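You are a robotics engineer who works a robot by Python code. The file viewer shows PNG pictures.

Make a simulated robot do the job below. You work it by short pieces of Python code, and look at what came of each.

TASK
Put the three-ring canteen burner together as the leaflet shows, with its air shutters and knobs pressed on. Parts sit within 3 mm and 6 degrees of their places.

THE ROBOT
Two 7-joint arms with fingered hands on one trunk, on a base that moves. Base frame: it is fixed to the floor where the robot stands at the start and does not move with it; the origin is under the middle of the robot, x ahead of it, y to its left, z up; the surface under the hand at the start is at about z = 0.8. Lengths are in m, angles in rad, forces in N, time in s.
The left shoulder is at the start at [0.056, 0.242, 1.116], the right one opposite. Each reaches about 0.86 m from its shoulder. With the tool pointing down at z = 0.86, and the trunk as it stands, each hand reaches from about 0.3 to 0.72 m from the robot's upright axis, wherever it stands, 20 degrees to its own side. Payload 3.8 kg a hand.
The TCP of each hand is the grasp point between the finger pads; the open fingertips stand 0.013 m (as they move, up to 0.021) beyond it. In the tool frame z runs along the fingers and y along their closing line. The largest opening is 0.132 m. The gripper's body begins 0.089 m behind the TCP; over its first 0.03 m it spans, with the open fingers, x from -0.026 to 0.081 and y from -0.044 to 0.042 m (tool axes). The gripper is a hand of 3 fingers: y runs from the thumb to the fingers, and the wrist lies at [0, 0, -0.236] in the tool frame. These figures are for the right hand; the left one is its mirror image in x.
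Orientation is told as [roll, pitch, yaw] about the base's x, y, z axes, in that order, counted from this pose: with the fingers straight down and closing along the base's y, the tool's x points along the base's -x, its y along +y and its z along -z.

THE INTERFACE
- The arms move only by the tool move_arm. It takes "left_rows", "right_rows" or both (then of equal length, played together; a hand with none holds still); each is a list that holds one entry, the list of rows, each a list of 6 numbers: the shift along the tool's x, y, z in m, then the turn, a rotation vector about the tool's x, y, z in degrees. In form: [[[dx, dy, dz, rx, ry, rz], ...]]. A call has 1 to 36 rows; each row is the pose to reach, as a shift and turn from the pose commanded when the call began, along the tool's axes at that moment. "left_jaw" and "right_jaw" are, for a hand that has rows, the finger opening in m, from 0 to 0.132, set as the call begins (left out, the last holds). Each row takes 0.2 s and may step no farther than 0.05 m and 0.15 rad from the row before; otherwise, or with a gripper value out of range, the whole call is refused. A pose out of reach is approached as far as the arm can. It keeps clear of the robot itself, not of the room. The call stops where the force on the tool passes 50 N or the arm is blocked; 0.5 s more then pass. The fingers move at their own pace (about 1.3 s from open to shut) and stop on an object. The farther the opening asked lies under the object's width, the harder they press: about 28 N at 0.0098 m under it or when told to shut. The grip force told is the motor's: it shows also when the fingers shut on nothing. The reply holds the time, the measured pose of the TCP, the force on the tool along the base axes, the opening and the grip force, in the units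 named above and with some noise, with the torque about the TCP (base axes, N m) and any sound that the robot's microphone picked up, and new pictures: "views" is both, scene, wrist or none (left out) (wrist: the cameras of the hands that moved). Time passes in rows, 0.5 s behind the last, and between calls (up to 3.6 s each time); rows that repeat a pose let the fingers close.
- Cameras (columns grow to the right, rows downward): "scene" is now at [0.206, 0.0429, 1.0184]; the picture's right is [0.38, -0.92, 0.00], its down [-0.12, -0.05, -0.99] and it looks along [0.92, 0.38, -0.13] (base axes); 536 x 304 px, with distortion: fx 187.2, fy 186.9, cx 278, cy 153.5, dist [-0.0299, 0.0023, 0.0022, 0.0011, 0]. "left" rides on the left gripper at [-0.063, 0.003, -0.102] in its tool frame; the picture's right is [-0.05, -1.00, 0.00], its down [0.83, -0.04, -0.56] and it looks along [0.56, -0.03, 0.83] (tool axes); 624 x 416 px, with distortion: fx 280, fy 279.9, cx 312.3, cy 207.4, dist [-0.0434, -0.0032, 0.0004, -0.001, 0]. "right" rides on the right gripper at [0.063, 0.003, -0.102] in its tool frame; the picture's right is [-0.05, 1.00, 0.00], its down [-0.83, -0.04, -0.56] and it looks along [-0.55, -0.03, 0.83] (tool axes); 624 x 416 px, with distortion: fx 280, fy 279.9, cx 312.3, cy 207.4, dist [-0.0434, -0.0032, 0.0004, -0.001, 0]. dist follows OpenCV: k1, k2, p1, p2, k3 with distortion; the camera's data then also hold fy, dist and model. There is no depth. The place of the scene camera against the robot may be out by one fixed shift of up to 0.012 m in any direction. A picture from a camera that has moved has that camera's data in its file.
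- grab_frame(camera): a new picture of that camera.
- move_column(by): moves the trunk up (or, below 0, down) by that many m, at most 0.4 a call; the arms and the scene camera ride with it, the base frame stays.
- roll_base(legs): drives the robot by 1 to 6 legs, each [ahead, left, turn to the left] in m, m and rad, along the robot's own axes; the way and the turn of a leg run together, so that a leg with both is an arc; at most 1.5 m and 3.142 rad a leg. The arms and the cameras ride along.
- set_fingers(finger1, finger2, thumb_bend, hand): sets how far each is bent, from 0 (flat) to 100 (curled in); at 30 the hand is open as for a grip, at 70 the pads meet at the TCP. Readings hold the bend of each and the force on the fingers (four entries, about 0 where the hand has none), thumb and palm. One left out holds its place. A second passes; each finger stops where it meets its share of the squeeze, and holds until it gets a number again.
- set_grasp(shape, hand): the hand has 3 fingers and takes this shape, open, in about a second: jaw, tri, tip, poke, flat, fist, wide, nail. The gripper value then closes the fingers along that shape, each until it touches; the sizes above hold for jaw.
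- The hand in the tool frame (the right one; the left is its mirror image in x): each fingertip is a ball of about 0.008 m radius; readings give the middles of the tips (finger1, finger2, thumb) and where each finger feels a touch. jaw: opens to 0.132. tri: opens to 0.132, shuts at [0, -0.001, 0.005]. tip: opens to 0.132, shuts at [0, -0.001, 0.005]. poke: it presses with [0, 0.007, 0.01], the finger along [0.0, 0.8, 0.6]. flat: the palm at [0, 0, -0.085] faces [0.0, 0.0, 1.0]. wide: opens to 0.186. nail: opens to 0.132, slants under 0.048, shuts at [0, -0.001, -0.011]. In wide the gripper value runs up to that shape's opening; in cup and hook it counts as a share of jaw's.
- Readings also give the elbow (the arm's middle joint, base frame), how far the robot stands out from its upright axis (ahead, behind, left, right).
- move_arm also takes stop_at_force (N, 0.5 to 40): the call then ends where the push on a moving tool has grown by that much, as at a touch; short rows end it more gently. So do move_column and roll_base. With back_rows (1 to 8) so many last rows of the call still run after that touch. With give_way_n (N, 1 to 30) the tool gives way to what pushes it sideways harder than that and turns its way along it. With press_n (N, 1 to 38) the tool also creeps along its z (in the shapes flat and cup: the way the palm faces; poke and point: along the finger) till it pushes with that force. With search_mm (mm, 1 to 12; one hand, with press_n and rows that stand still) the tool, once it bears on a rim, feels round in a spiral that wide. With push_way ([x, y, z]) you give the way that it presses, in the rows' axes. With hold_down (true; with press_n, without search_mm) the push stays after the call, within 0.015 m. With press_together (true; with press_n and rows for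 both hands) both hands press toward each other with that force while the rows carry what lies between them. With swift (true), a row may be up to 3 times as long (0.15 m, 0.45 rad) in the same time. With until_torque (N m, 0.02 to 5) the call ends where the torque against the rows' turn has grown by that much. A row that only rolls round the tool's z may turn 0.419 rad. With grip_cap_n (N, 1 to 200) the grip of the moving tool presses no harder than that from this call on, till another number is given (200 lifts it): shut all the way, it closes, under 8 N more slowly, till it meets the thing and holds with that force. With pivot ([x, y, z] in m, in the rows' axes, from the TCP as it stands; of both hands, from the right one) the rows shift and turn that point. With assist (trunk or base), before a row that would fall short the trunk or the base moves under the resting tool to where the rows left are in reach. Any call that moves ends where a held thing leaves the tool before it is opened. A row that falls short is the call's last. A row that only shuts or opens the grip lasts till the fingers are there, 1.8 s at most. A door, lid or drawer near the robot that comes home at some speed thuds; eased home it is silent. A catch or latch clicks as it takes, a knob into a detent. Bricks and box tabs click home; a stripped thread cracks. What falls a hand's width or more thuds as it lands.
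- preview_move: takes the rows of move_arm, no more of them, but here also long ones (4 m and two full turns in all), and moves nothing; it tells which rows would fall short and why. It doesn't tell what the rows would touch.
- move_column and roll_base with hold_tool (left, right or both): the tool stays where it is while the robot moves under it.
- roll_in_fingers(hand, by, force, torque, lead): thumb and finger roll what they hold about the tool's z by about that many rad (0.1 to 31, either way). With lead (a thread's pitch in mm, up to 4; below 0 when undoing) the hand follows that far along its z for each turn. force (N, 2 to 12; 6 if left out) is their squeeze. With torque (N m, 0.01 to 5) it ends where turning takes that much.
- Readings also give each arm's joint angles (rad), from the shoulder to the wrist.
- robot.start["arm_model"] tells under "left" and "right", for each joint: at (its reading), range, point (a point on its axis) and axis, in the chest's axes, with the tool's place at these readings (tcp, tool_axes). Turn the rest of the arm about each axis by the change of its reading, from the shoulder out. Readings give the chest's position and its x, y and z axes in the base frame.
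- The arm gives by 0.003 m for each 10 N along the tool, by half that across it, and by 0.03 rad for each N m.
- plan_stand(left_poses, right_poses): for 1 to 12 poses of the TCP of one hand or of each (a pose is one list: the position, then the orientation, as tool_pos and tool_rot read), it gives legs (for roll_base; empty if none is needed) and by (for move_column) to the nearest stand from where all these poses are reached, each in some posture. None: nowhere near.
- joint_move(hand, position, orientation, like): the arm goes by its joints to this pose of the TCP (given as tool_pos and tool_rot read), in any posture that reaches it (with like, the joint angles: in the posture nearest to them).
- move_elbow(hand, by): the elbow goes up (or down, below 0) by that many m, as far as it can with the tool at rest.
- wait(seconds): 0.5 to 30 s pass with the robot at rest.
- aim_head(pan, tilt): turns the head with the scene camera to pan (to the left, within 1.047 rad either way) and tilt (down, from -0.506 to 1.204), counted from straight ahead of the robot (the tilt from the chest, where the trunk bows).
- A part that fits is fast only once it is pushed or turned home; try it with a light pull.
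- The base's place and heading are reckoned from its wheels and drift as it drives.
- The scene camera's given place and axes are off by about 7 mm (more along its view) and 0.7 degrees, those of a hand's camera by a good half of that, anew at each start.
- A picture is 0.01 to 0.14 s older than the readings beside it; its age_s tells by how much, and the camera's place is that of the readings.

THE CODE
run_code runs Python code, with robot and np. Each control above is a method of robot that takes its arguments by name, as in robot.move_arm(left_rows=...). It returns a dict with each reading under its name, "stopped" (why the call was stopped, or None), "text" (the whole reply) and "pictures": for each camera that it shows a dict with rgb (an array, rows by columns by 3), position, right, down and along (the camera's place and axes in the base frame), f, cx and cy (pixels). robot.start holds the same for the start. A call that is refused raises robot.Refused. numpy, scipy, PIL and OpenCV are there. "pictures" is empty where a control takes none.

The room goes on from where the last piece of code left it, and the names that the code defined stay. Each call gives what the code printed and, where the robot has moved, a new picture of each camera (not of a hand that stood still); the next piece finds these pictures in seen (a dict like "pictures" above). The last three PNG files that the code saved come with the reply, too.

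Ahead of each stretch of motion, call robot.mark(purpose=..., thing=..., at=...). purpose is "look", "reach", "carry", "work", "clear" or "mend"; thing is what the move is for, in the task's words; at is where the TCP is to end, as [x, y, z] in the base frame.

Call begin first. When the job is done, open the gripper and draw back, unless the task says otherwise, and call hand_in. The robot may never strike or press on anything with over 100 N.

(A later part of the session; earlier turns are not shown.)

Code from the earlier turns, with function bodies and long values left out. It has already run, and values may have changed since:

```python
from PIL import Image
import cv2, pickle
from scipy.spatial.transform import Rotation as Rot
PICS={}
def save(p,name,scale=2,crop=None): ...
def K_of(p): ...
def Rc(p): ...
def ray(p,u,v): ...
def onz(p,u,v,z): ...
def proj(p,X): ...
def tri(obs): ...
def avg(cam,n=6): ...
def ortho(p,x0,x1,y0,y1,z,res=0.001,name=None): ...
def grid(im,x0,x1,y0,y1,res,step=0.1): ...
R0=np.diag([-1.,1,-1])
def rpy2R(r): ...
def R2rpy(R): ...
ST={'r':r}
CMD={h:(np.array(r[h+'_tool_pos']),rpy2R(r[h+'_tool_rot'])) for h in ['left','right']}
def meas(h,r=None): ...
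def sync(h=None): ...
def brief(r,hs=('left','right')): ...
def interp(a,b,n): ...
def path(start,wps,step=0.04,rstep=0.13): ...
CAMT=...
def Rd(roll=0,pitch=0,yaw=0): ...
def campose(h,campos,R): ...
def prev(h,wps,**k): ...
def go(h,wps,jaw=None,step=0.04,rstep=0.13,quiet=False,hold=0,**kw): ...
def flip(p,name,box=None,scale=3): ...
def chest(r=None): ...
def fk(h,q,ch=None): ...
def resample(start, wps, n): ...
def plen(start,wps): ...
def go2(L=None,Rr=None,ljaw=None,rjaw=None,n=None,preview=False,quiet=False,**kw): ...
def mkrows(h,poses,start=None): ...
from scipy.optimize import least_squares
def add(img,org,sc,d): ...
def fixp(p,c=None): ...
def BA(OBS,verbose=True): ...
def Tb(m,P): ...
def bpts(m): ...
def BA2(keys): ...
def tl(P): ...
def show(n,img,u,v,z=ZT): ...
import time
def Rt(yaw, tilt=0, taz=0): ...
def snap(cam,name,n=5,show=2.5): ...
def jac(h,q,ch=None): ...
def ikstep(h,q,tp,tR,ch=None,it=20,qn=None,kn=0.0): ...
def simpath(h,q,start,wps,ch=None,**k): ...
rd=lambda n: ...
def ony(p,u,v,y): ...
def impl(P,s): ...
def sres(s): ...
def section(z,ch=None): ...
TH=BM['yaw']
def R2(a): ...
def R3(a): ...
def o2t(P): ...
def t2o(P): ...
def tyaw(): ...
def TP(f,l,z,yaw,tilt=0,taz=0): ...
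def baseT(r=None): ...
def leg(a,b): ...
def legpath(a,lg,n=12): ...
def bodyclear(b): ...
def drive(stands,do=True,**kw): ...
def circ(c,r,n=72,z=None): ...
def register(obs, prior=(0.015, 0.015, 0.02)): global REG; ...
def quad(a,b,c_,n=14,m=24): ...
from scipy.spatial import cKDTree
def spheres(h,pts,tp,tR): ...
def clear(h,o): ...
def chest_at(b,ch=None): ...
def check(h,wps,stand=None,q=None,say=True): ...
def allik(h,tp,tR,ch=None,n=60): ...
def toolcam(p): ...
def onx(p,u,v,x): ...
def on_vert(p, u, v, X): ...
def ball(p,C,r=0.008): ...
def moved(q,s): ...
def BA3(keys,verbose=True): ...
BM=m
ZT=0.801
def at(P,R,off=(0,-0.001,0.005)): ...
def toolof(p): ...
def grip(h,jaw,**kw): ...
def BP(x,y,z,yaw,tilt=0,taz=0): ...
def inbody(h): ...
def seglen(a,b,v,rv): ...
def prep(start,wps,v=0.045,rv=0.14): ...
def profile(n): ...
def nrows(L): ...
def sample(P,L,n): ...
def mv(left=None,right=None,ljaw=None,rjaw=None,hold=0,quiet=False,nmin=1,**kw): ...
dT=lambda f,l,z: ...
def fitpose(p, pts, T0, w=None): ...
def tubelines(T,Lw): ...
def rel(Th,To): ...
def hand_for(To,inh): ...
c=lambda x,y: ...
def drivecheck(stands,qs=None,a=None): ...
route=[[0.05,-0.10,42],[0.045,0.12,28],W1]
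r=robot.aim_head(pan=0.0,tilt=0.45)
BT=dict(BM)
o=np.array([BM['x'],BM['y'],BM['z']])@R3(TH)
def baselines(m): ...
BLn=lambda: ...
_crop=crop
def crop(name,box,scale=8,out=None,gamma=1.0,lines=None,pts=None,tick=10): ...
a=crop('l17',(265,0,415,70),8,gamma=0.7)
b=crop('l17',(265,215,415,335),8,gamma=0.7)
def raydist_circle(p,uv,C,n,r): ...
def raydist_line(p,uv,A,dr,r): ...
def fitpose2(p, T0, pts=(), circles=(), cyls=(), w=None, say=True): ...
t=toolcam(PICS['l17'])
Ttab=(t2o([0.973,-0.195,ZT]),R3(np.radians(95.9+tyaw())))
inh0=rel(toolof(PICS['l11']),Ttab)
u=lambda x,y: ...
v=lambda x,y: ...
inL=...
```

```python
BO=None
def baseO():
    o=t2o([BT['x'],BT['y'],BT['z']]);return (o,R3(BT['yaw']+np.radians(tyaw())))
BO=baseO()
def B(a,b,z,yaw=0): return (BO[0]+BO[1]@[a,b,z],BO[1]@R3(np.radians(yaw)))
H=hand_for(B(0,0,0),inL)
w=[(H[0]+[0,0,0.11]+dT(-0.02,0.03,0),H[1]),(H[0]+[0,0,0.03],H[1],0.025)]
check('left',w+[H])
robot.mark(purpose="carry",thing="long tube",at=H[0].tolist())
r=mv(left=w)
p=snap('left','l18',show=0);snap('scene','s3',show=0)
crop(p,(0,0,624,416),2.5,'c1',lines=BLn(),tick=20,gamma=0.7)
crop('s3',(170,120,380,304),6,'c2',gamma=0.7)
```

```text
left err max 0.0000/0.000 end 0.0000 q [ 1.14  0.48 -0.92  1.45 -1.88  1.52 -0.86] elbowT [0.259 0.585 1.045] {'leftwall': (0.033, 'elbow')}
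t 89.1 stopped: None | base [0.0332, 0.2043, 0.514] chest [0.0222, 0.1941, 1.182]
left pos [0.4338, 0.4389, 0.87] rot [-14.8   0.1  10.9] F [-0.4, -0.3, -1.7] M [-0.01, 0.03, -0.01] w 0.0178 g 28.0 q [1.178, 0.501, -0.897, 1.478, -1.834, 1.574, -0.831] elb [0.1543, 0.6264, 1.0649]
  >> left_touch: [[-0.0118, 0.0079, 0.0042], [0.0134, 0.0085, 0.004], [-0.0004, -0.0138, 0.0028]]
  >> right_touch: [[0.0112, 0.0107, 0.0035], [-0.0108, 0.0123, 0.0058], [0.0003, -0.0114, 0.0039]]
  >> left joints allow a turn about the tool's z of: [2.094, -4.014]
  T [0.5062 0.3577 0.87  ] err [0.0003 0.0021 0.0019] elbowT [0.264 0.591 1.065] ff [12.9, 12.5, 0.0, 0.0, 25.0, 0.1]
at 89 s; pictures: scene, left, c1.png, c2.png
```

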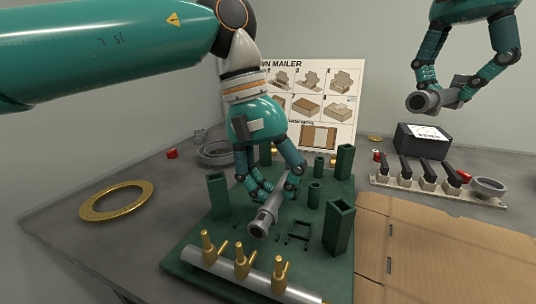

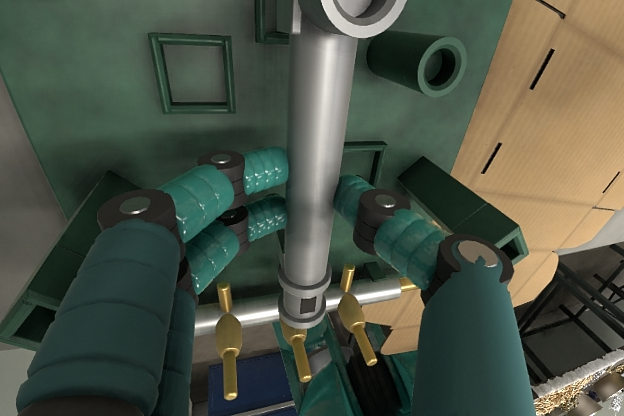

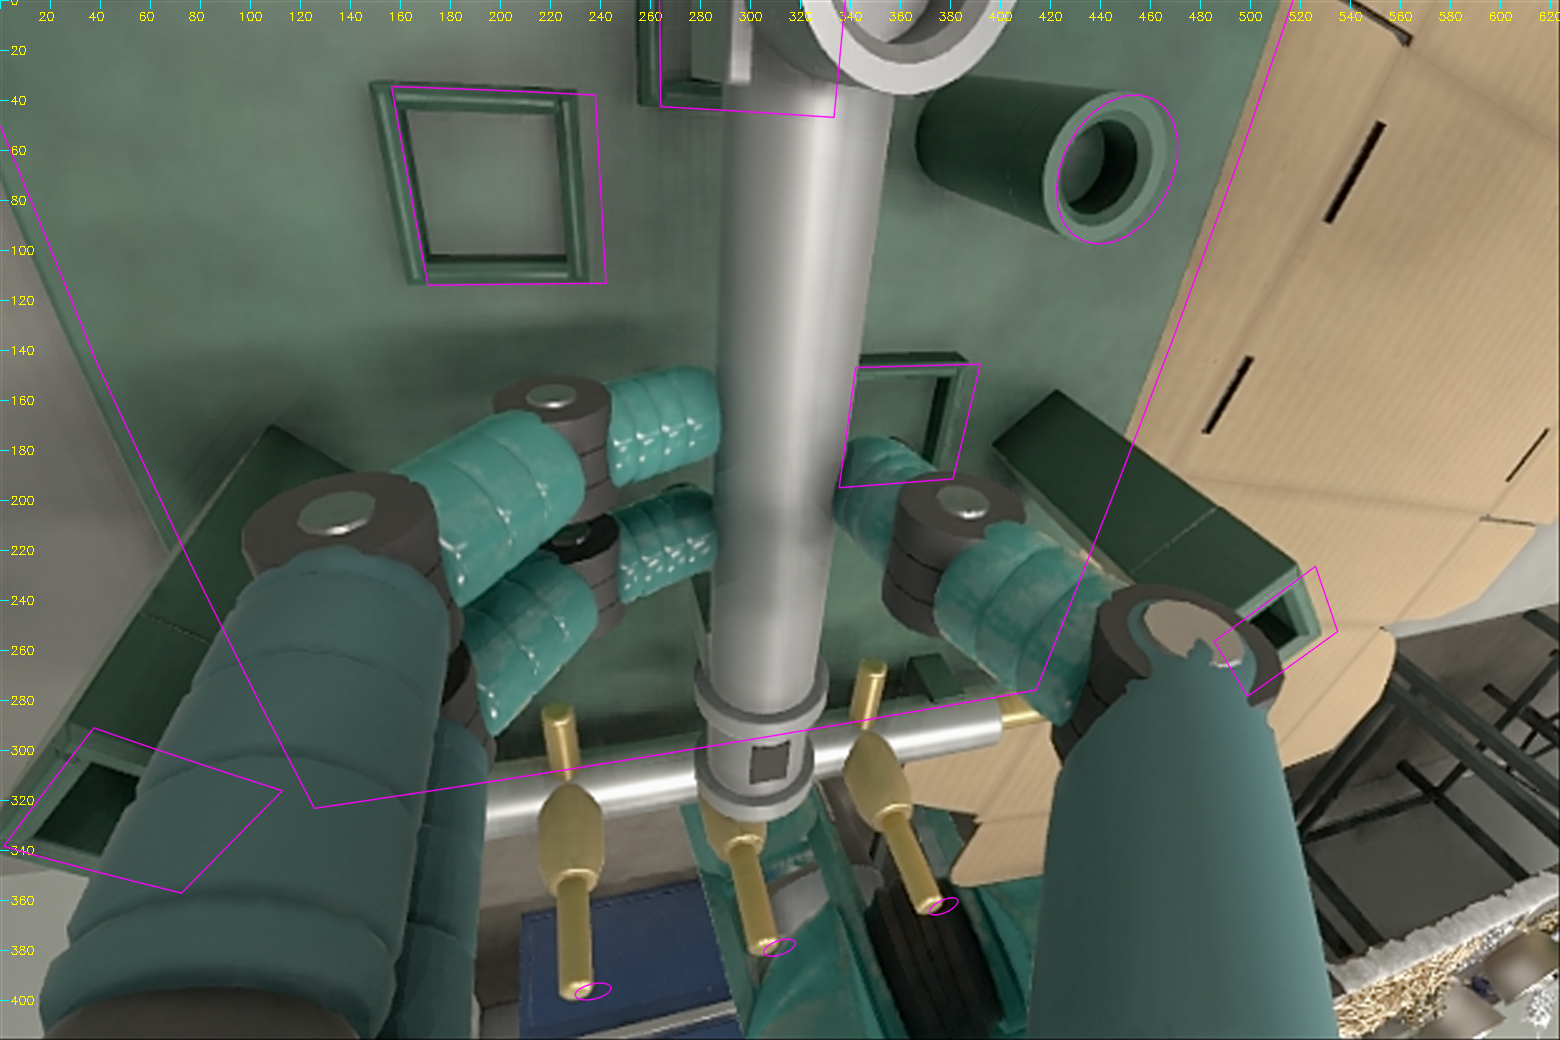

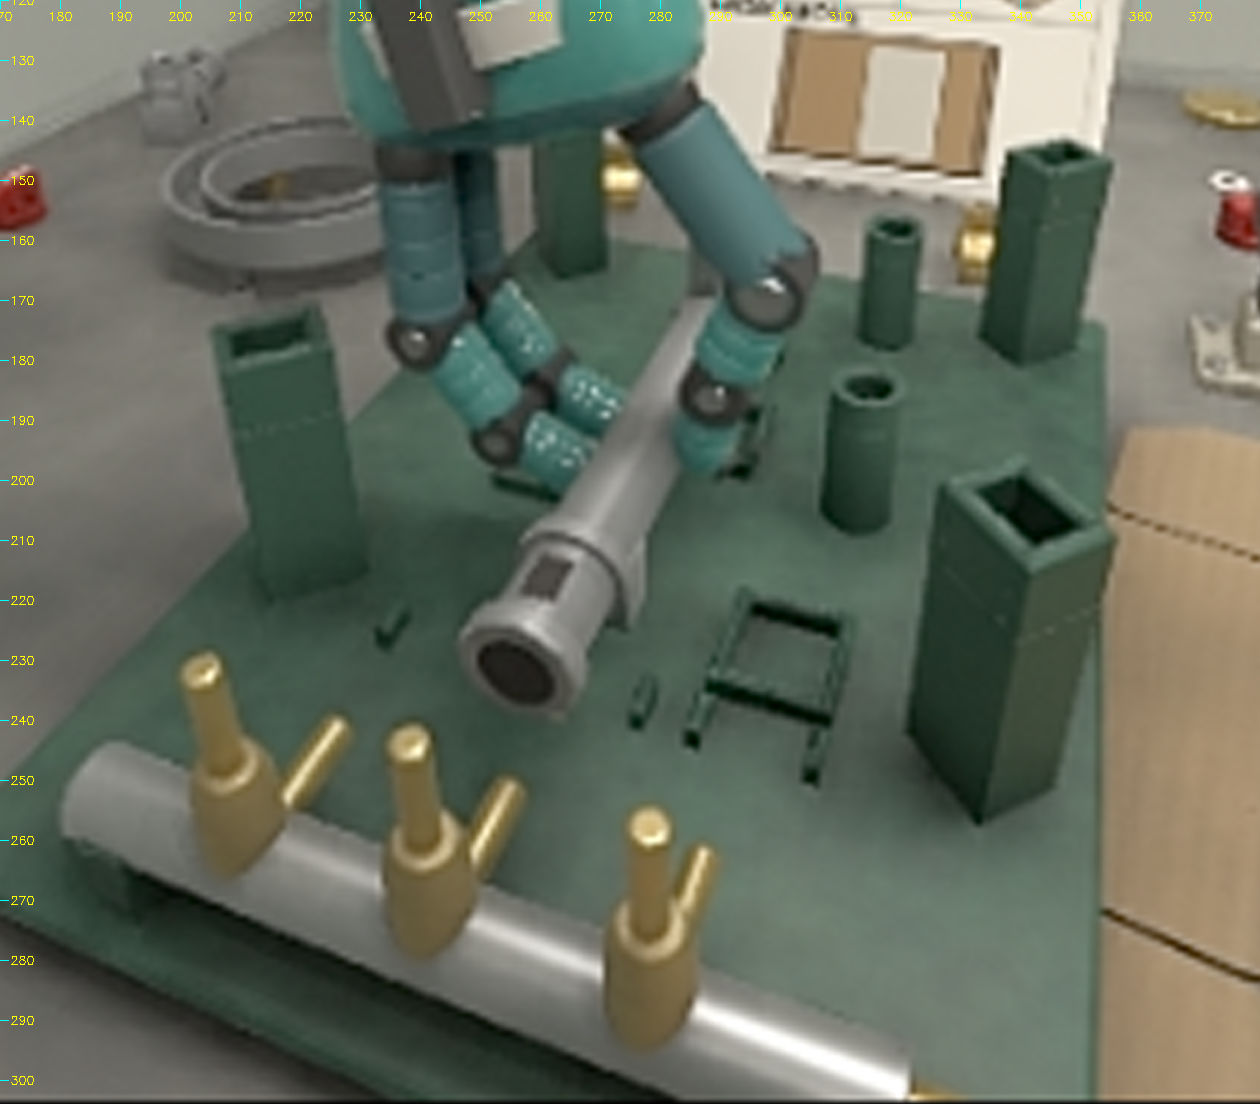

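```python
from scipy.ndimage import gaussian_filter,map_coordinates
from scipy.optimize import minimize
def seg(a,b,ds=0.002):
    a,b=np.array(a,float),np.array(b,float);n=max(2,int(np.linalg.norm(b-a)/ds));t=(np.arange(n)+.5)/n
    return np.c_[a+(b-a)*t[:,None],np.tile((b-a)/np.linalg.norm(b-a),(n,1))]
def ring(c,r,ds=0.002):
    n=max(10,int(2*np.pi*r/ds));a=np.arange(n)*2*np.pi/n
    return np.c_[c[0]+r*np.cos(a),c[1]+r*np.sin(a),np.full(n,c[2]),-np.sin(a),np.cos(a),np.zeros(n)]
def rect(c,hx,hy,z,ang=0,ds=0.002):
    C=np.array([[hx,hy],[-hx,hy],[-hx,-hy],[hx,-hy]])@R2(ang).T+c[:2];C=np.c_[C,np.full(4,z)]
    return np.vstack([seg(C[i],C[(i+1)%4],ds) for i in range(4)]),C
def vcyl(c,r,z0,z1,cam,ds=0.003):
    v=cam[:2]-np.array(c[:2]);D=np.linalg.norm(v)
    if D<=r*1.05: return np.zeros((0,6))
    a=np.arctan2(v[1],v[0]);b=np.arccos(r/D)
    return np.vstack([seg([c[0]+r*np.cos(a+s*b),c[1]+r*np.sin(a+s*b),z0],[c[0]+r*np.cos(a+s*b),c[1]+r*np.sin(a+s*b),z1],ds) for s in(-1,1)])
DM=dict(sa=-0.186,sp=0.044,hs=0.0756,rs=0.0038,Rp=0.135,Lp=0.0282,Wp=0.0225,hp=0.081,hr=0.048,rr=0.011,ri=0.0078,fo=0.0163,fi=0.0125,hf=0.007,F1a=-0.0314,F3a=-0.0834,w=0.124,a0=-0.2036,a1=0.1235,P1a=0.011,P1b=0.0937,P2a=0.0541,P2b=0.0005,P3a=0.0836,P3b=-0.0433,P4a=-0.0184,P4b=-0.0506)
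POSTANG=dict(BL=45,FL=135,FR=-135,BR=-45)
def base_edges(m,cam):
    E=[];occ=[]
    for n,an in POSTANG.items():
        a=np.radians(an);c=m['Rp']*np.array([np.cos(a),np.sin(a)])
        e,C=rect(c,m['Lp']/2,m['Wp']/2,m['hp'],a);e0,C0=rect(c,m['Lp']/2,m['Wp']/2,0,a);E+=[e,e0]+[seg(C0[i],C[i],0.004) for i in range(4)]
        occ.append(('box',c,a,m['Lp']/2,m['Wp']/2,0,m['hp']))
    for k in '1234':
        c=np.array([m['P'+k+'a'],m['P'+k+'b']]);E+=[ring([*c,m['hr']],m['rr']),ring([*c,m['hr']],m['ri']),ring([*c,0],m['rr']),vcyl(c,m['rr'],0,m['hr'],cam)];occ.append(('cyl',c,m['rr'],0,m['hr']))
    for k in (1,0,-1):
        c=np.array([m['sa'],k*m['sp']]);E+=[ring([*c,m['hs']],m['rs'],0.0015),vcyl(c,m['rs'],0.056,m['hs'],cam,0.0015)];occ.append(('cyl',c,m['rs'],0.03,m['hs']));occ.append(('cyl',c,0.009,0.02,0.05))
    for c in ([m['F1a'],m['sp']],[0,0],[m['F3a'],-m['sp']]):
        c=np.array(c,float);E+=[rect(c,m['fo'],m['fo'],m['hf']-0.0005)[0],rect(c,m['fo'],m['fo'],0)[0],rect(c,m['fi'],m['fi'],0)[0]]
        mid=(m['fo']+m['fi'])/2;hw=(m['fo']-m['fi'])/2
        for s in(-1,1): occ+=[('box',c+[s*mid,0],0,hw,m['fo'],0,m['hf']-0.001),('box',c+[0,s*mid],0,m['fo'],hw,0,m['hf']-0.001)]
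    E.append(rect(np.array([(m['a0']+m['a1'])/2,0]),(m['a1']-m['a0'])/2,m['w'],0,0,0.008)[0])
    occ.append(('cap',np.array([m['sa'],0.085,0.019]),np.array([m['sa'],-0.11,0.019]),0.011))
    return np.vstack(E),occ
def inside(P,occ,eps=0.0007):
    m=np.zeros(P.shape[:-1],bool)
    for o in occ:
        if o[0]=='box':
            q=(P[...,:2]-o[1])@R2(o[2]);m|=(np.abs(q[...,0])<o[3]-eps)&(np.abs(q[...,1])<o[4]-eps)&(P[...,2]>o[5]-1)&(P[...,2]>o[5])&(P[...,2]<o[6]-eps)
        elif o[0]=='cyl': m|=(np.linalg.norm(P[...,:2]-o[1],axis=-1)<o[2]-eps)&(P[...,2]>o[3])&(P[...,2]<o[4]-eps)
        elif o[0]=='ann':
            r_=np.linalg.norm(P[...,:2]-o[1],axis=-1);m|=(r_>o[2]+eps)&(r_<o[3]-eps)&(P[...,2]>o[4])&(P[...,2]<o[5]-eps)
        else:
            d=o[2]-o[1];t=np.clip((P-o[1])@d/(d@d),0,1);m|=np.linalg.norm(P-o[1]-t[...,None]*d,axis=-1)<o[3]
    return m
def hand_caps(p):
    h=p['cam'];tp,tR=toolof(p);out=[]
    for i,t in enumerate(p['read'][h+'_fingertips']):
        t=np.array(t);s=-1 if i==2 else 1;y=abs(t[1])
        yd,ym=(np.interp(y,[0.008,0.02,0.04,0.075],[0.022,0.033,0.049,0.072]),np.interp(y,[0.008,0.02,0.04,0.075],[0.044,0.05,0.06,0.06])) if i==2 else (np.interp(y,[0.008,0.015,0.037,0.074],[0.025,0.03,0.047,0.067]),np.interp(y,[0.008,0.015,0.037,0.074],[0.042,0.045,0.052,0.055]))
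        xs=0 if i==2 else np.sign(t[0] if abs(t[0])>0.003 else (1 if (i==0)==(h=='right') else -1))*0.012
        J=[t,np.array([(t[0]*2+xs)/3,s*yd,-0.018]),np.array([(t[0]+2*xs)/3,s*ym,-0.05]),np.array([xs,s*0.03,-0.098])]
        for a,b,r_ in zip(J[:-1],J[1:],(0.0125,0.0145,0.015)): out.append(('cap',tp+tR@a,tp+tR@b,r_))
    return out
def tube_occ(T,Lw):
    o,R=T;f=lambda v:o+R@np.array(v,float)
    return [('cap',f([0,0,0.016]),f([-Lw-0.005,0,0.019]),0.016),('cap',f([0,0,0.008]),f([0,0,0.042]),0.017)]
def grads(p,sig=0.7):
    a=np.log(p['rgb'].astype(float)+12);return [np.stack([gaussian_filter(a[...,c],sig,order=o) for c in range(3)],-1) for o in((0,1),(1,0))]
def fproj(p,X):
    c=(X-p['position'])@Rc(p);x=c[:,0]/c[:,2];y=c[:,1]/c[:,2];r2=x*x+y*y;k1,k2,p1,p2,k3=p['dist'];f=1+k1*r2+k2*r2*r2
    return np.c_[(x*f+2*p1*x*y+p2*(r2+2*x*x))*p['f']+p['cx'],(y*f+p1*(r2+2*y*y)+2*p2*x*y)*p['fy']+p['cy']]
def visible(p,T,E,occ,occw=()):
    o,R=T;cam=R.T@(p['position']-o);X=E[:,:3]@R.T+o;c=(X-p['position'])@Rc(p)
    ok=(c[:,2]>0.02)&(np.hypot(c[:,0],c[:,1])<1.75*c[:,2]);uv=fproj(p,X);H_,W_=p['rgb'].shape[:2]
    ok&=(uv[:,0]>3)&(uv[:,0]<W_-4)&(uv[:,1]>3)&(uv[:,1]<H_-4);idx=np.where(ok)[0]
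    d=cam-E[idx,:3];D=np.linalg.norm(d,axis=1,keepdims=True);s=np.r_[np.arange(0.001,0.012,0.001),np.arange(0.012,0.1,0.003)]
    P=E[idx,None,:3]+(d/D)[:,None]*s[None,:,None];bad=inside(P,occ).any(1)
    if len(occw):
        s=np.arange(0.003,0.16,0.004);P=p['position']+((X[idx]-p['position'])/D)[:,None]*np.minimum(s[None,:,None],D[:,None]-0.002);bad|=inside(P,occw).any(1)
    return idx[~bad]
def escore(p,G,T,E,sat=0.06):
    X=E[:,:3]@T[1].T+T[0];uv=fproj(p,X);t=fproj(p,X+0.0005*E[:,3:]@T[1].T)-uv;t/=np.linalg.norm(t,axis=1,keepdims=True)+1e-12
    g=0
    for c in range(3):
        g=g+(map_coordinates(G[0][...,c],uv.T[::-1],order=1)*(-t[:,1])+map_coordinates(G[1][...,c],uv.T[::-1],order=1)*t[:,0])**2
    g=np.sqrt(g/3);return g/(g+sat)
def Tmove(T,x): return (T[0]+T[1]@np.array(x[:3]),T[1]@Rot.from_rotvec(x[3:]).as_matrix())
def efit(ps,T0,edgefn,occw=None,rng_=0.006,sd=(.01,.01,.002,.002,.002,.01),say=True,coarse=True):
    items=[]
    for i,p in enumerate(ps):
        E,occ=edgefn(T0[1].T@(p['position']-T0[0]));ow=(hand_caps(p) if p['cam']!='scene' else [])+list(occw[i] if occw else [])
        items.append((p,grads(p,1.5),grads(p,0.7),E[visible(p,T0,E,occ,ow)]))
    N=sum(len(i[3]) for i in items);sd=np.array(sd)
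    f=lambda x,k:-sum(escore(it[0],it[k],Tmove(T0,x),it[3]).sum() for it in items)/N+0.5*((x/sd)**2).sum()/N*1.0
    x=np.zeros(6)
    if coarse:
        g=np.arange(-rng_,rng_+1e-6,0.001);x=min([np.array([a,b,0,0,0,0]) for a in g for b in g],key=lambda x:f(x,1))
    sc=np.minimum(np.array([.001]*3+[.005]*3),sd)
    for k in (1,2):
        s=minimize(lambda y:f(x+y*sc,k),np.zeros(6),method='Nelder-Mead',options=dict(initial_simplex=np.vstack([np.zeros(6),np.eye(6)*0.7]),xatol=0.02,fatol=1e-5,maxfev=700));x=x+s.x*sc
    if say: print('efit n',N,'score %.3f'%-s.fun,'shift mm',(x[:3]*1000).round(1),'rot deg',np.degrees(x[3:]).round(2))
    T=Tmove(T0,x);efit.items=[(it[0],it[3][:,:3]@T[1].T+T[0]) for it in items];return T
def dots(p,X,box,scale,out=None,gamma=0.7,lines=None,tick=20):
    im=crop(p,box,scale,None,gamma,lines,None,tick)
    for u_,v_ in (fproj(p,X)-box[:2])*scale: cv2.circle(im,(int(round(u_)),int(round(v_))),1,(255,0,255),-1)
    if out:Image.fromarray(im).save(out+'.png')
    return im
def held(p,inh): th_=toolof(p);return (th_[0]+th_[1]@inh[0],th_[1]@inh[1])
p=PICS['l18'];t0=time.time()
BO1=efit([p],BO,lambda cam:base_edges(DM,cam),[tube_occ(held(p,inL),0.134)]);print(time.time()-t0)
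dots(*efit.items[0],(0,0,624,416),2.5,'c1')
p=PICS['l17'];BO2=efit([p],BO,lambda cam:base_edges(DM,cam),[tube_occ(held(p,inL),0.134)])
```

```text
efit n 543 score 0.705 shift mm [0.3 3.2 0.3] rot deg [ 0.03 -0.33 -0.09]
0.7734823226928711
efit n 555 score 0.718 shift mm [-0.1  3.8  1.3] rot deg [-0.01 -0.05 -0.13]
at 89 s; pictures: c1.png
```

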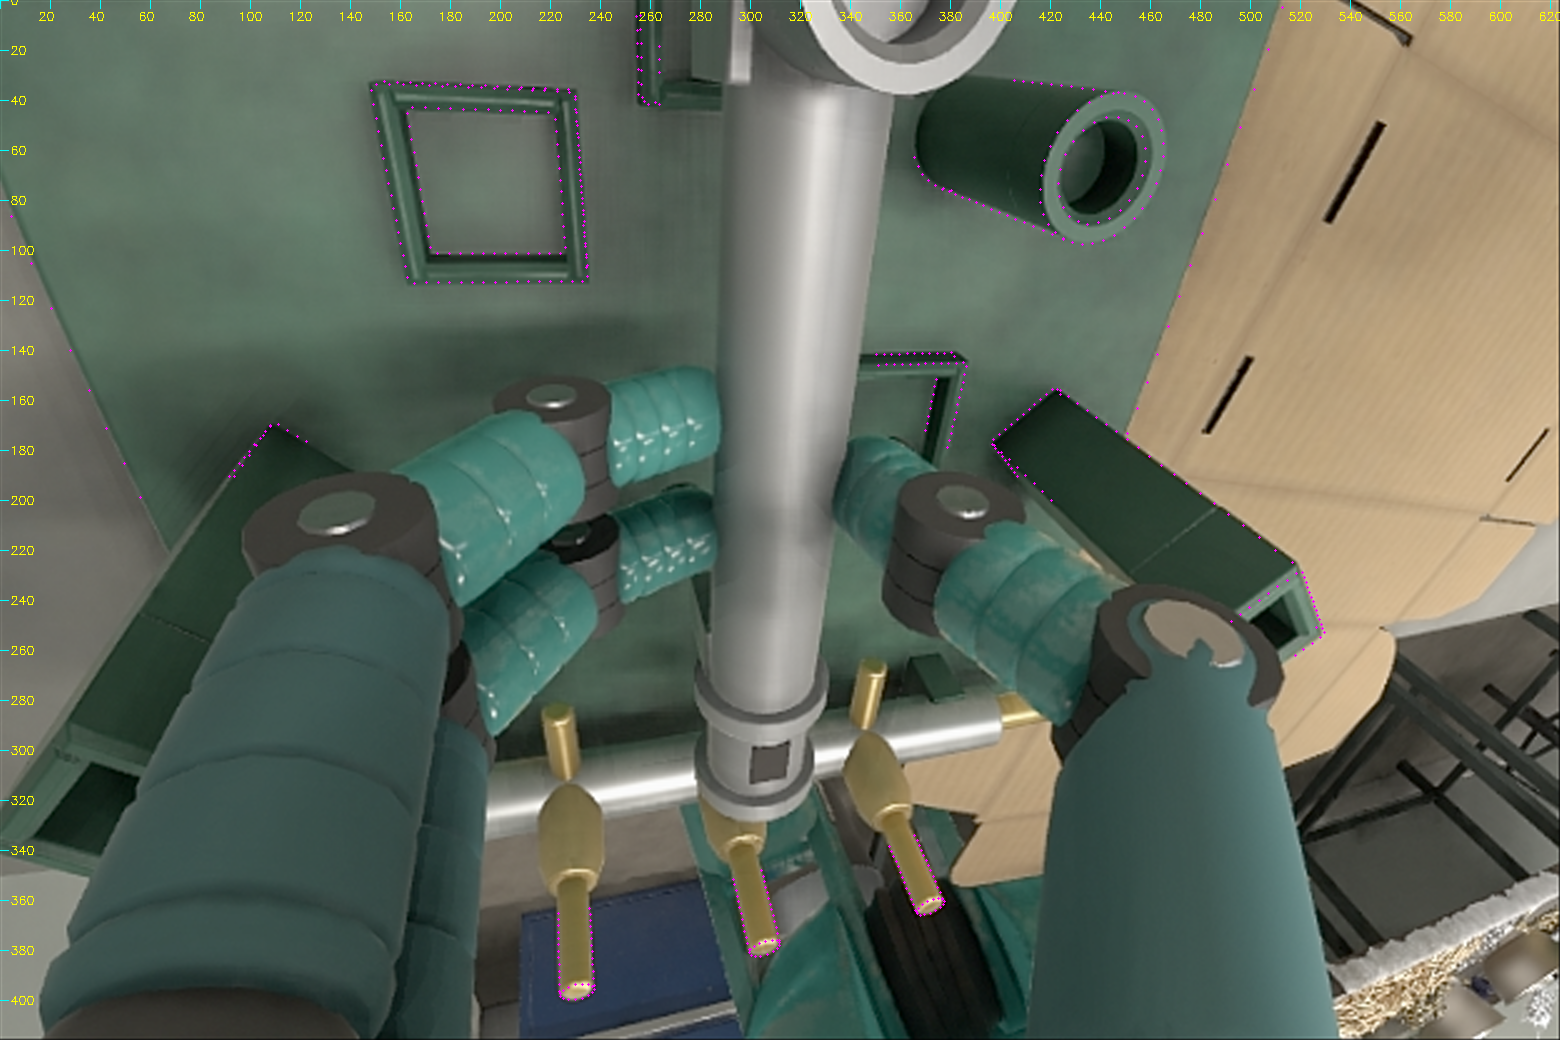

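```python
for h in ['left','right']:
    D=[]
    for n,p in PICS.items():
        if p.get('cam')==h and 'read' in p and n!='l0' and 'raw' in p:
            tp,tR=meas(h,p['read']);raw=p['raw']
            D.append(np.r_[tR.T@(raw['position']-tp)*1000,np.degrees(Rot.from_matrix(tR.T@toolof(p)[1]).as_rotvec())])
    D=np.array(D);print(h,'mean',D.mean(0).round(2),'sd',D.std(0).round(2),'CAMT',CAMT[h][0]*1000);print(D[-8:].round(2))
p=PICS['l18'];print(toolof(p)[0]-CMD['left'][0],meas('left')[0]-CMD['left'][0])
x=robot.move_arm(left_rows=[[[0.]*6]],views='wrist') if False else None
```

```text
left mean [-6.247e+01  2.850e+00 -1.020e+02 -7.000e-02 -3.000e-02  2.000e-02] sd [0.75 0.9  1.09 0.06 0.07 0.08] CAMT [ -62.60684386    2.53759871 -102.07499055]
[[-6.2710e+01  2.8100e+00 -1.0345e+02 -7.0000e-02  0.0000e+00  2.0000e-02]
 [-6.2840e+01  2.8800e+00 -1.0347e+02 -8.0000e-02  3.0000e-02 -1.0000e-02]
 [-6.3140e+01  2.5200e+00 -1.0284e+02 -1.2000e-01 -1.0000e-02  1.1000e-01]
 [-6.3750e+01  4.1700e+00 -1.0230e+02 -8.0000e-02  3.0000e-02  2.0000e-02]
 [-6.3300e+01  1.9800e+00 -1.0088e+02 -8.0000e-02  2.0000e-02 -1.1000e-01]
 [-6.2040e+01  2.1300e+00 -1.0164e+02  6.0000e-02 -1.5000e-01  2.0000e-02]
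 [-6.3300e+01  3.0900e+00 -1.0275e+02 -5.0000e-02 -1.4000e-01  1.7000e-01]
 [-6.3100e+01  2.8300e+00 -1.0147e+02 -4.0000e-02  2.0000e-02  8.0000e-02]]
right mean [ 6.3610e+01  2.4800e+00 -1.0242e+02 -6.0000e-02  5.0000e-02 -7.0000e-02] sd [0.88 1.29 0.74 0.05 0.09 0.09] CAMT [  64.6           2.60209873 -102.09744895]
[[ 6.2790e+01  4.2000e-01 -1.0149e+02 -4.0000e-02  1.6000e-01  0.0000e+00]
 [ 6.2640e+01  2.2800e+00 -1.0348e+02 -1.1000e-01  1.0000e-01 -1.0000e-02]
 [ 6.2490e+01  2.6900e+00 -1.0249e+02  4.0000e-02  1.3000e-01 -3.0000e-02]
 [ 6.3730e+01  1.3500e+00 -1.0165e+02 -6.0000e-02  1.2000e-01 -1.7000e-01]
 [ 6.1490e+01  2.9100e+00 -1.0124e+02 -9.0000e-02  2.0000e-01  1.0000e-01]
 [ 6.3840e+01  1.9900e+00 -1.0199e+02 -1.2000e-01  5.0000e-02 -7.0000e-02]
 [ 6.4250e+01  4.6400e+00 -1.0192e+02 -1.2000e-01  1.0000e-01 -1.5000e-01]
 [ 6.3690e+01  1.1000e+00 -1.0290e+02 -8.0000e-02  3.0000e-02 -4.0000e-02]]
[0.00068339 0.00244237 0.0012152 ] [0.00028989 0.00207876 0.00189097]
at 89 s; pictures: none, as the robot has not moved
```

```python
def level(T):
    return (T[0],R3(np.arctan2(T[1][1,0],T[1][0,0])))
def fitbase(p,occw=(),coarse=True,T0=None):
    global BO
    BO=efit([p],T0 or BO,lambda cam:base_edges(DM,cam),[list(occw)],coarse=coarse,sd=(.01,.01,.002,.001,.001,.01));return BO
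def offs(To,Tt): 
    e=rel(Tt,To);return (e[0]*1000).round(1),np.degrees(Rot.from_matrix(e[1]).as_rotvec()).round(1)
def relcmd(h,p,Hd,k=1.0):
    # command that takes the tool from where picture p shows it to Hd
    tp,tR=toolof(p);cp,cR=CMD[h];rv=Rot.from_matrix(cR@tR.T).as_rotvec()
    return (Hd[0]+k*(cp-tp),Rot.from_rotvec(k*rv).as_matrix()@Hd[1])
p=PICS['l18'];BO=level(BO1);fitbase(p,tube_occ(held(p,inL),0.134));print(offs(held(p,inL),B(0,0,0)))
BO=level(BO)
H=relcmd('left',p,hand_for(B(0,0,0.011),inL),0.5)
r=mv(left=[(*H,0.006)],quiet=True)
p=snap('left','l19',show=0);fitbase(p,tube_occ(held(p,inL),0.134));print(offs(held(p,inL),B(0,0,0)),r['left_wrist_force'],toolof(p)[0]-CMD['left'][0],meas('left')[0]-CMD['left'][0])
dots(*efit.items[0],(130,0,480,416),3.2,'c1',lines=[(l,(255,255,0)) for l in tubelines(held(p,inL),0.134)])
```

```text
efit n 535 score 0.691 shift mm [-0.2  0.1 -0.9] rot deg [ 0.05 -0.07 -0.03]
(array([ 1.1, -0.9, 31.8]), array([0.1, 0.1, 0.1]))
efit n 466 score 0.671 shift mm [1.7 0.2 0.3] rot deg [-0.05  0.02  0.15]
(array([ 0.9,  0.5, 11. ]), array([ 0.2, -0. , -0. ])) [0.9, -0.3, -1.7] [0.00279904 0.00213499 0.00093589] [0.00083292 0.00142863 0.00141332]
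at 91 s; pictures: scene, left, c1.png
```

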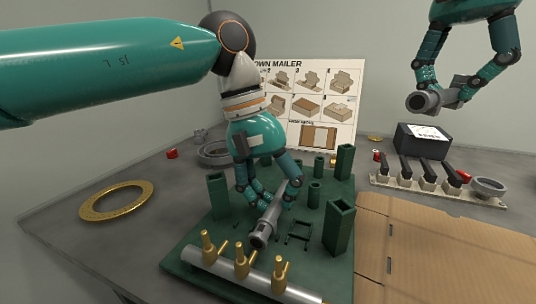

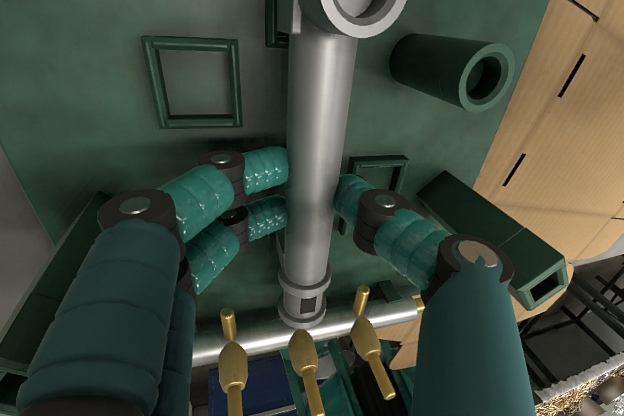

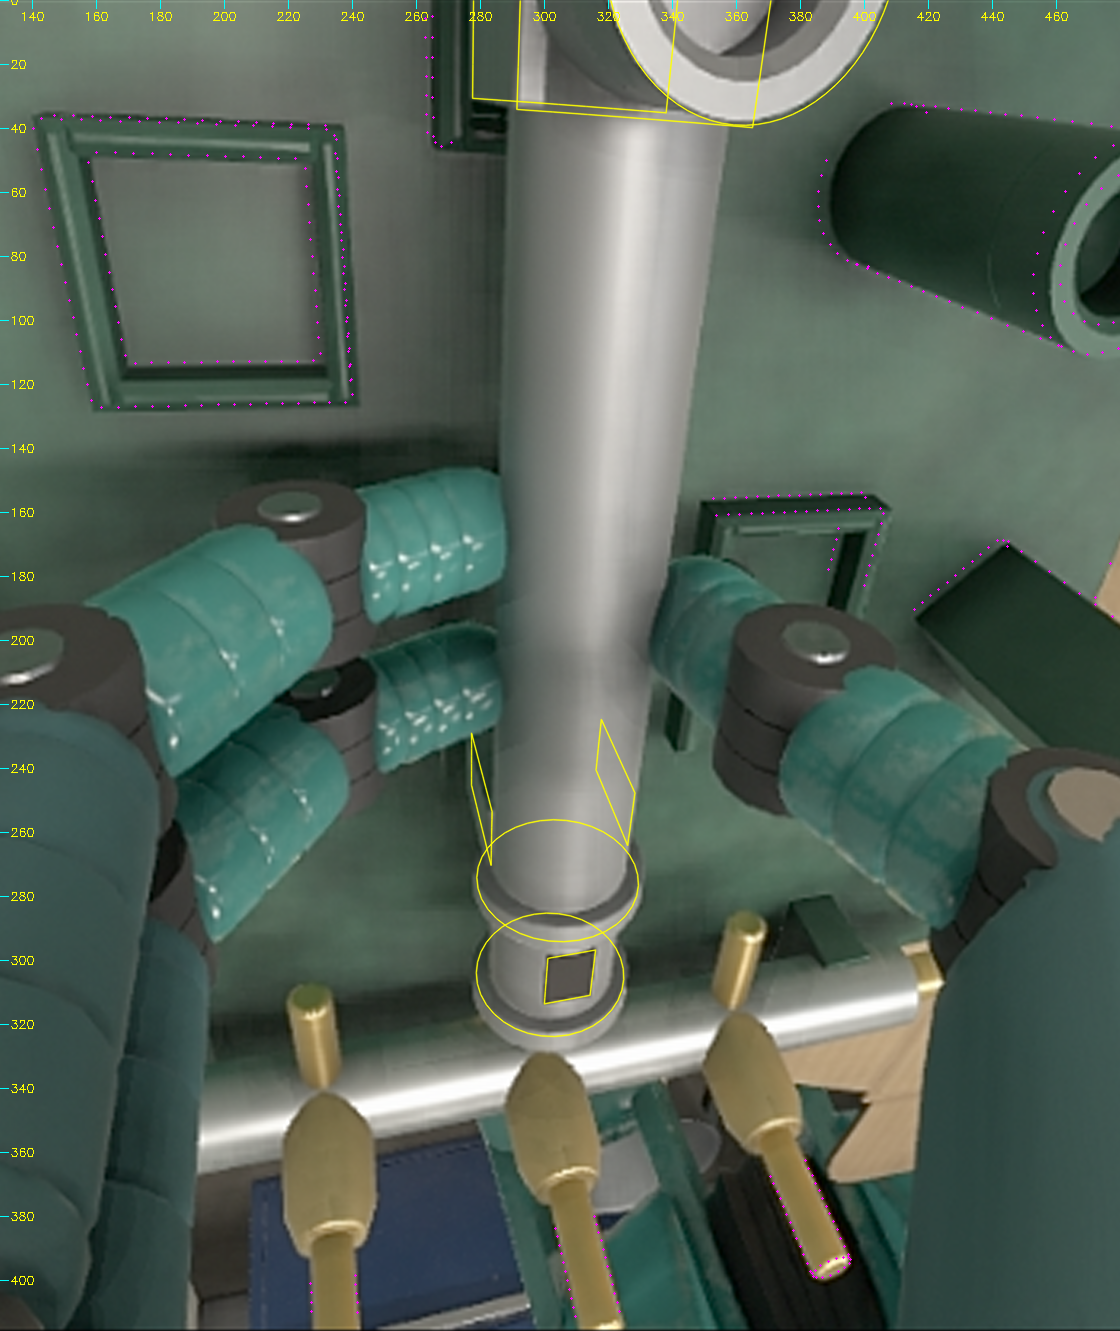

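```python
def efit(ps,T0,edgefn,occw=None,rng_=0.005,sd=(.01,.01,.004,.003,.003,.01),say=True,coarse=True):
    items=[]
    for i,p in enumerate(ps):
        E,occ=edgefn(T0[1].T@(p['position']-T0[0]));ow=(hand_caps(p) if p['cam']!='scene' else [])+list(occw[i] if occw else [])
        items.append((p,grads(p,1.5),grads(p,0.7),E[visible(p,T0,E,occ,ow)]))
    N=sum(len(i[3]) for i in items);sd=np.array(sd)
    f=lambda x,k:-sum(escore(it[0],it[k],Tmove(T0,x),it[3]).sum() for it in items)/N+0.5*((x/sd)**2).sum()/N
    starts=[np.zeros(6)]
    if coarse:
        g=np.arange(-rng_,rng_+1e-6,0.001);C=[np.array([a,b,z,0,0,0]) for a in g for b in g for z in ((-0.002,0,0.002) if sd[2]>0.001 else (0,))]
        v=[f(x,1) for x in C];starts=[C[i] for i in np.argsort(v)[:4]]
    sc=np.minimum(np.array([.001]*3+[.005]*3),sd);best=None
    for x in starts:
        for k in (1,2,2):
            s=minimize(lambda y:f(x+y*sc,k),np.zeros(6),method='Nelder-Mead',options=dict(initial_simplex=np.vstack([np.zeros(6),np.eye(6)*0.7]),xatol=0.03,fatol=2e-5,maxfev=500));x=x+s.x*sc
        if best is None or s.fun<best[0]:best=(s.fun,x)
    x=best[1]
    if say: print('efit n',N,'score %.3f'%-best[0],'shift mm',(x[:3]*1000).round(1),'rot deg',np.degrees(x[3:]).round(2))
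    T=Tmove(T0,x);efit.items=[(it[0],it[3][:,:3]@T[1].T+T[0]) for it in items];return T
Tw=(np.array([BM['x'],BM['y'],BM['z']]),R3(BM['yaw']))
views={'l1':Tw,'l2':Tw,'l17':BO1,'l18':BO1,'l19':BO1,'l3':Tw}
ow={n:(tube_occ(held(PICS[n],inL),0.134) if n in('l17','l18','l19') else []) for n in views}
GR={n:grads(PICS[n]) for n in views}
for it in range(2):
    for n in views: views[n]=efit([PICS[n]],views[n],lambda cam:base_edges(DM,cam),[ow[n]],coarse=(it==0),rng_=0.003)
    vis={}
    for n,T in views.items():
        E,occ=base_edges(DM,T[1].T@(PICS[n]['position']-T[0]));vis[n]=E[visible(PICS[n],T,E,occ,hand_caps(PICS[n])+ow[n])]
    def tot(m):
        s=0;k=0
        for n,T in views.items():
            E,_=base_edges(m,T[1].T@(PICS[n]['position']-T[0]));d,_i=cKDTree(vis[n]*[1,1,1,.01,.01,.01]).query(E*[1,1,1,.01,.01,.01]);idx=cKDTree(E*[1,1,1,.01,.01,.01]).query(vis[n]*[1,1,1,.01,.01,.01])[1]
            e=escore(PICS[n],GR[n],T,E[idx]);s+=e.sum()
        return s
    for k in DM:
        if k=='sp':continue
        c=[DM[k]+d for d in np.arange(-4,5)*0.0002];DM[k]=round(c[int(np.argmax([tot({**DM,k:v})-2*((v-DM[k])/0.001)**2*0.2 for v in c]))],4)
    print(DM)
def fitbase(p,occw=(),coarse=True,T0=None,rng_=0.004):
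    global BO
    T=efit([p],T0 or level(BO),lambda cam:base_edges(DM,cam),[list(occw)],coarse=coarse,rng_=rng_);BO=T;return BO
for n in ['l18','l19']:
    p=PICS[n];fitbase(p,ow[n],T0=level(BO1));print(n,offs(held(p,inL),B(0,0,0)))
dots(*efit.items[0],(130,0,580,416),2.8,'c1')
```

```text
efit n 1597 score 0.739 shift mm [-0.1  0.2  0.8] rot deg [ 0.2  -0.14 -0.07]
efit n 918 score 0.739 shift mm [ 1.3 -1.2 -0.3] rot deg [-0.15 -0.05 -0.06]
efit n 548 score 0.727 shift mm [ 0.5 -0.1  1. ] rot deg [-0.05 -0.26  0.01]
efit n 536 score 0.714 shift mm [0.1 0.  0.4] rot deg [-0.   -0.19  0.02]
efit n 466 score 0.716 shift mm [ 1.9 -0.7  1.3] rot deg [ 0.15 -0.06 -0.21]
efit n 539 score 0.740 shift mm [0.2 0.3 0.7] rot deg [ 0.07 -0.16 -0.09]
{'sa': np.float64(-0.186), 'sp': 0.044, 'hs': np.float64(0.0754), 'rs': np.float64(0.0036), 'Rp': np.float64(0.135), 'Lp': np.float64(0.0284), 'Wp': np.float64(0.0225), 'hp': np.float64(0.0806), 'hr': np.float64(0.048), 'rr': np.float64(0.0108), 'ri': np.float64(0.0078), 'fo': np.float64(0.0165), 'fi': np.float64(0.0125), 'hf': np.float64(0.0066), 'F1a': np.float64(-0.0314), 'F3a': np.float64(-0.0834), 'w': np.float64(0.1232), 'a0': np.float64(-0.2036), 'a1': np.float64(0.1241), 'P1a': np.float64(0.0106), 'P1b': np.float64(0.0943), 'P2a': np.float64(0.0537), 'P2b': np.float64(0.0003), 'P3a': np.float64(0.0836), 'P3b': np.float64(-0.0431), 'P4a': np.float64(-0.0184), 'P4b': np.float64(-0.0508)}
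efit n 1596 score 0.744 shift mm [-0.   0.1  0.3] rot deg [ 0.08  0.08 -0.06]
efit n 932 score 0.749 shift mm [-0.2  0.3  0.6] rot deg [-0.04  0.   -0.  ]
efit n 547 score 0.729 shift mm [ 0.  -0.2  0.2] rot deg [ 0.   -0.01 -0.01]
efit n 529 score 0.738 shift mm [0.1 0.3 0.2] rot deg [-0.01  0.    0.05]
efit n 465 score 0.737 shift mm [-0.3  0.1 -0.2] rot deg [0.04 0.13 0.11]
efit n 535 score 0.748 shift mm [ 0.2 -0.  -0. ] rot deg [ 0.03 -0.    0.02]
{'sa': np.float64(-0.186), 'sp': 0.044, 'hs': np.float64(0.0754), 'rs': np.float64(0.0036), 'Rp': np.float64(0.135), 'Lp': np.float64(0.0286), 'Wp': np.float64(0.0225), 'hp': np.float64(0.0802), 'hr': np.float64(0.048), 'rr': np.float64(0.0108), 'ri': np.float64(0.0078), 'fo': np.float64(0.0165), 'fi': np.float64(0.0123), 'hf': np.float64(0.0066), 'F1a': np.float64(-0.0314), 'F3a': np.float64(-0.0832), 'w': np.float64(0.1232), 'a0': np.float64(-0.2038), 'a1': np.float64(0.1241), 'P1a': np.float64(0.0106), 'P1b': np.float64(0.0943), 'P2a': np.float64(0.0537), 'P2b': np.float64(0.0003), 'P3a': np.float64(0.0836), 'P3b': np.float64(-0.0431), 'P4a': np.float64(-0.0184), 'P4b': np.float64(-0.0508)}
efit n 529 score 0.741 shift mm [ 0.  -0.1  0.2] rot deg [ 0.12 -0.13 -0.08]
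l18 (array([ 0.9, -0.7, 30.7]), array([0. , 0.1, 0.2]))
efit n 458 score 0.742 shift mm [ 1.4 -0.5  1. ] rot deg [ 0.07 -0.11 -0.01]
l19 (array([1.1, 1.3, 9.5]), array([0.1, 0.1, 0.1]))
at 91 s; pictures: c1.png
```

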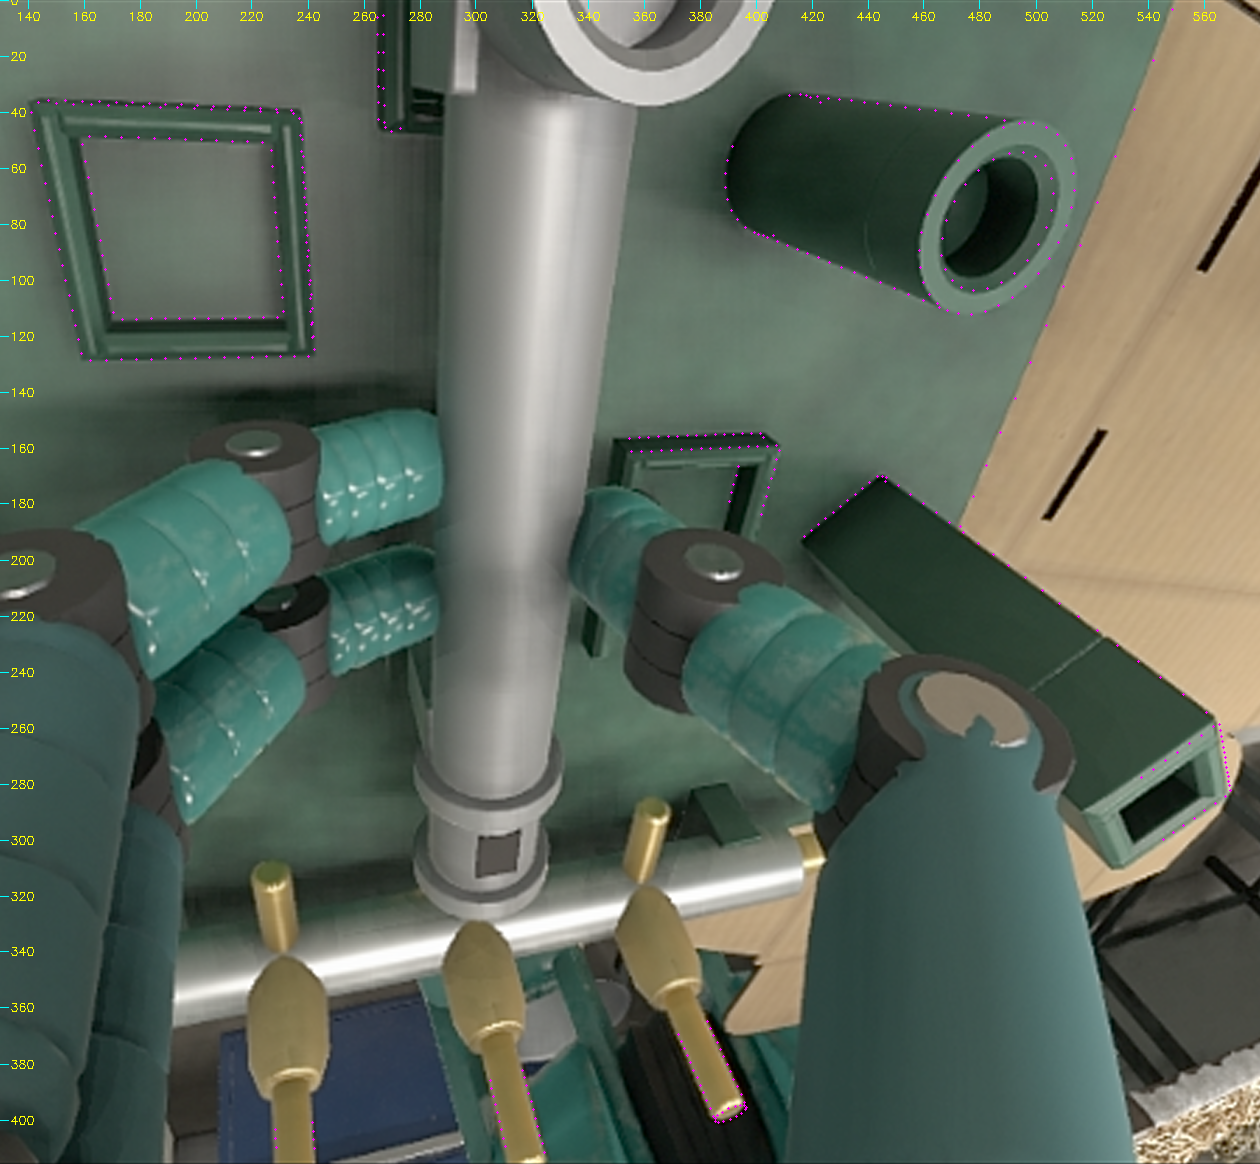

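```python
BO=level(BO)
H1=relcmd('left',p,hand_for(B(0,0,0.008),inL));H2=(H1[0]-[0,0,0.011],H1[1])
r=mv(left=[(*H1,0.0012),(*H2,0.003)],stop_at_force=8)
p=snap('left','l20',show=0);fitbase(p,tube_occ(held(p,inL),0.134));print(offs(held(p,inL),B(0,0,0)))
a=crop(p,(230,0,430,416),3.4,gamma=0.7,lines=tubelines(held(p,inL),0.134));snap('scene','s4',show=0)
Image.fromarray(a).save('c1.png');crop('s4',(200,150,340,290),7,'c2',gamma=0.7)
```

```text
t 92.2 stopped: None | base [0.0332, 0.2043, 0.514] chest [0.0217, 0.194, 1.1821]
left pos [0.4333, 0.4379, 0.8404] rot [-15.2  -0.1  10.5] F [-1.6, 0.4, 4.2] M [0.01, -0.04, -0.03] w 0.0178 g 28.0 q [1.14, 0.487, -0.927, 1.443, -1.864, 1.517, -0.871] elb [0.1476, 0.6241, 1.0461]
  >> left_touch: [[-0.0109, 0.008, 0.0054], [0.0126, 0.0078, 0.0037], [0.0, -0.0128, 0.0024]]
  >> right_touch: [[0.0122, 0.0109, 0.0044], [-0.0114, 0.0125, 0.0059], [0.0, -0.0109, 0.0042]]
  >> left joints allow a turn about the tool's z of: [2.094, -4.189]
  T [0.5055 0.3568 0.8404] err [0.0015 0.0002 0.005 ] elbowT [0.257 0.59  1.046] ff [12.1, 12.6, 0.0, 0.0, 25.1, 0.1]
efit n 428 score 0.731 shift mm [-1.  -0.2  1.1] rot deg [ 0.04 -0.17  0.04]
(array([ 0.3, -1.4, -0.2]), array([-0.2, -0. , -0.3]))
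at 92 s; pictures: scene, left, c1.png, c2.png
```

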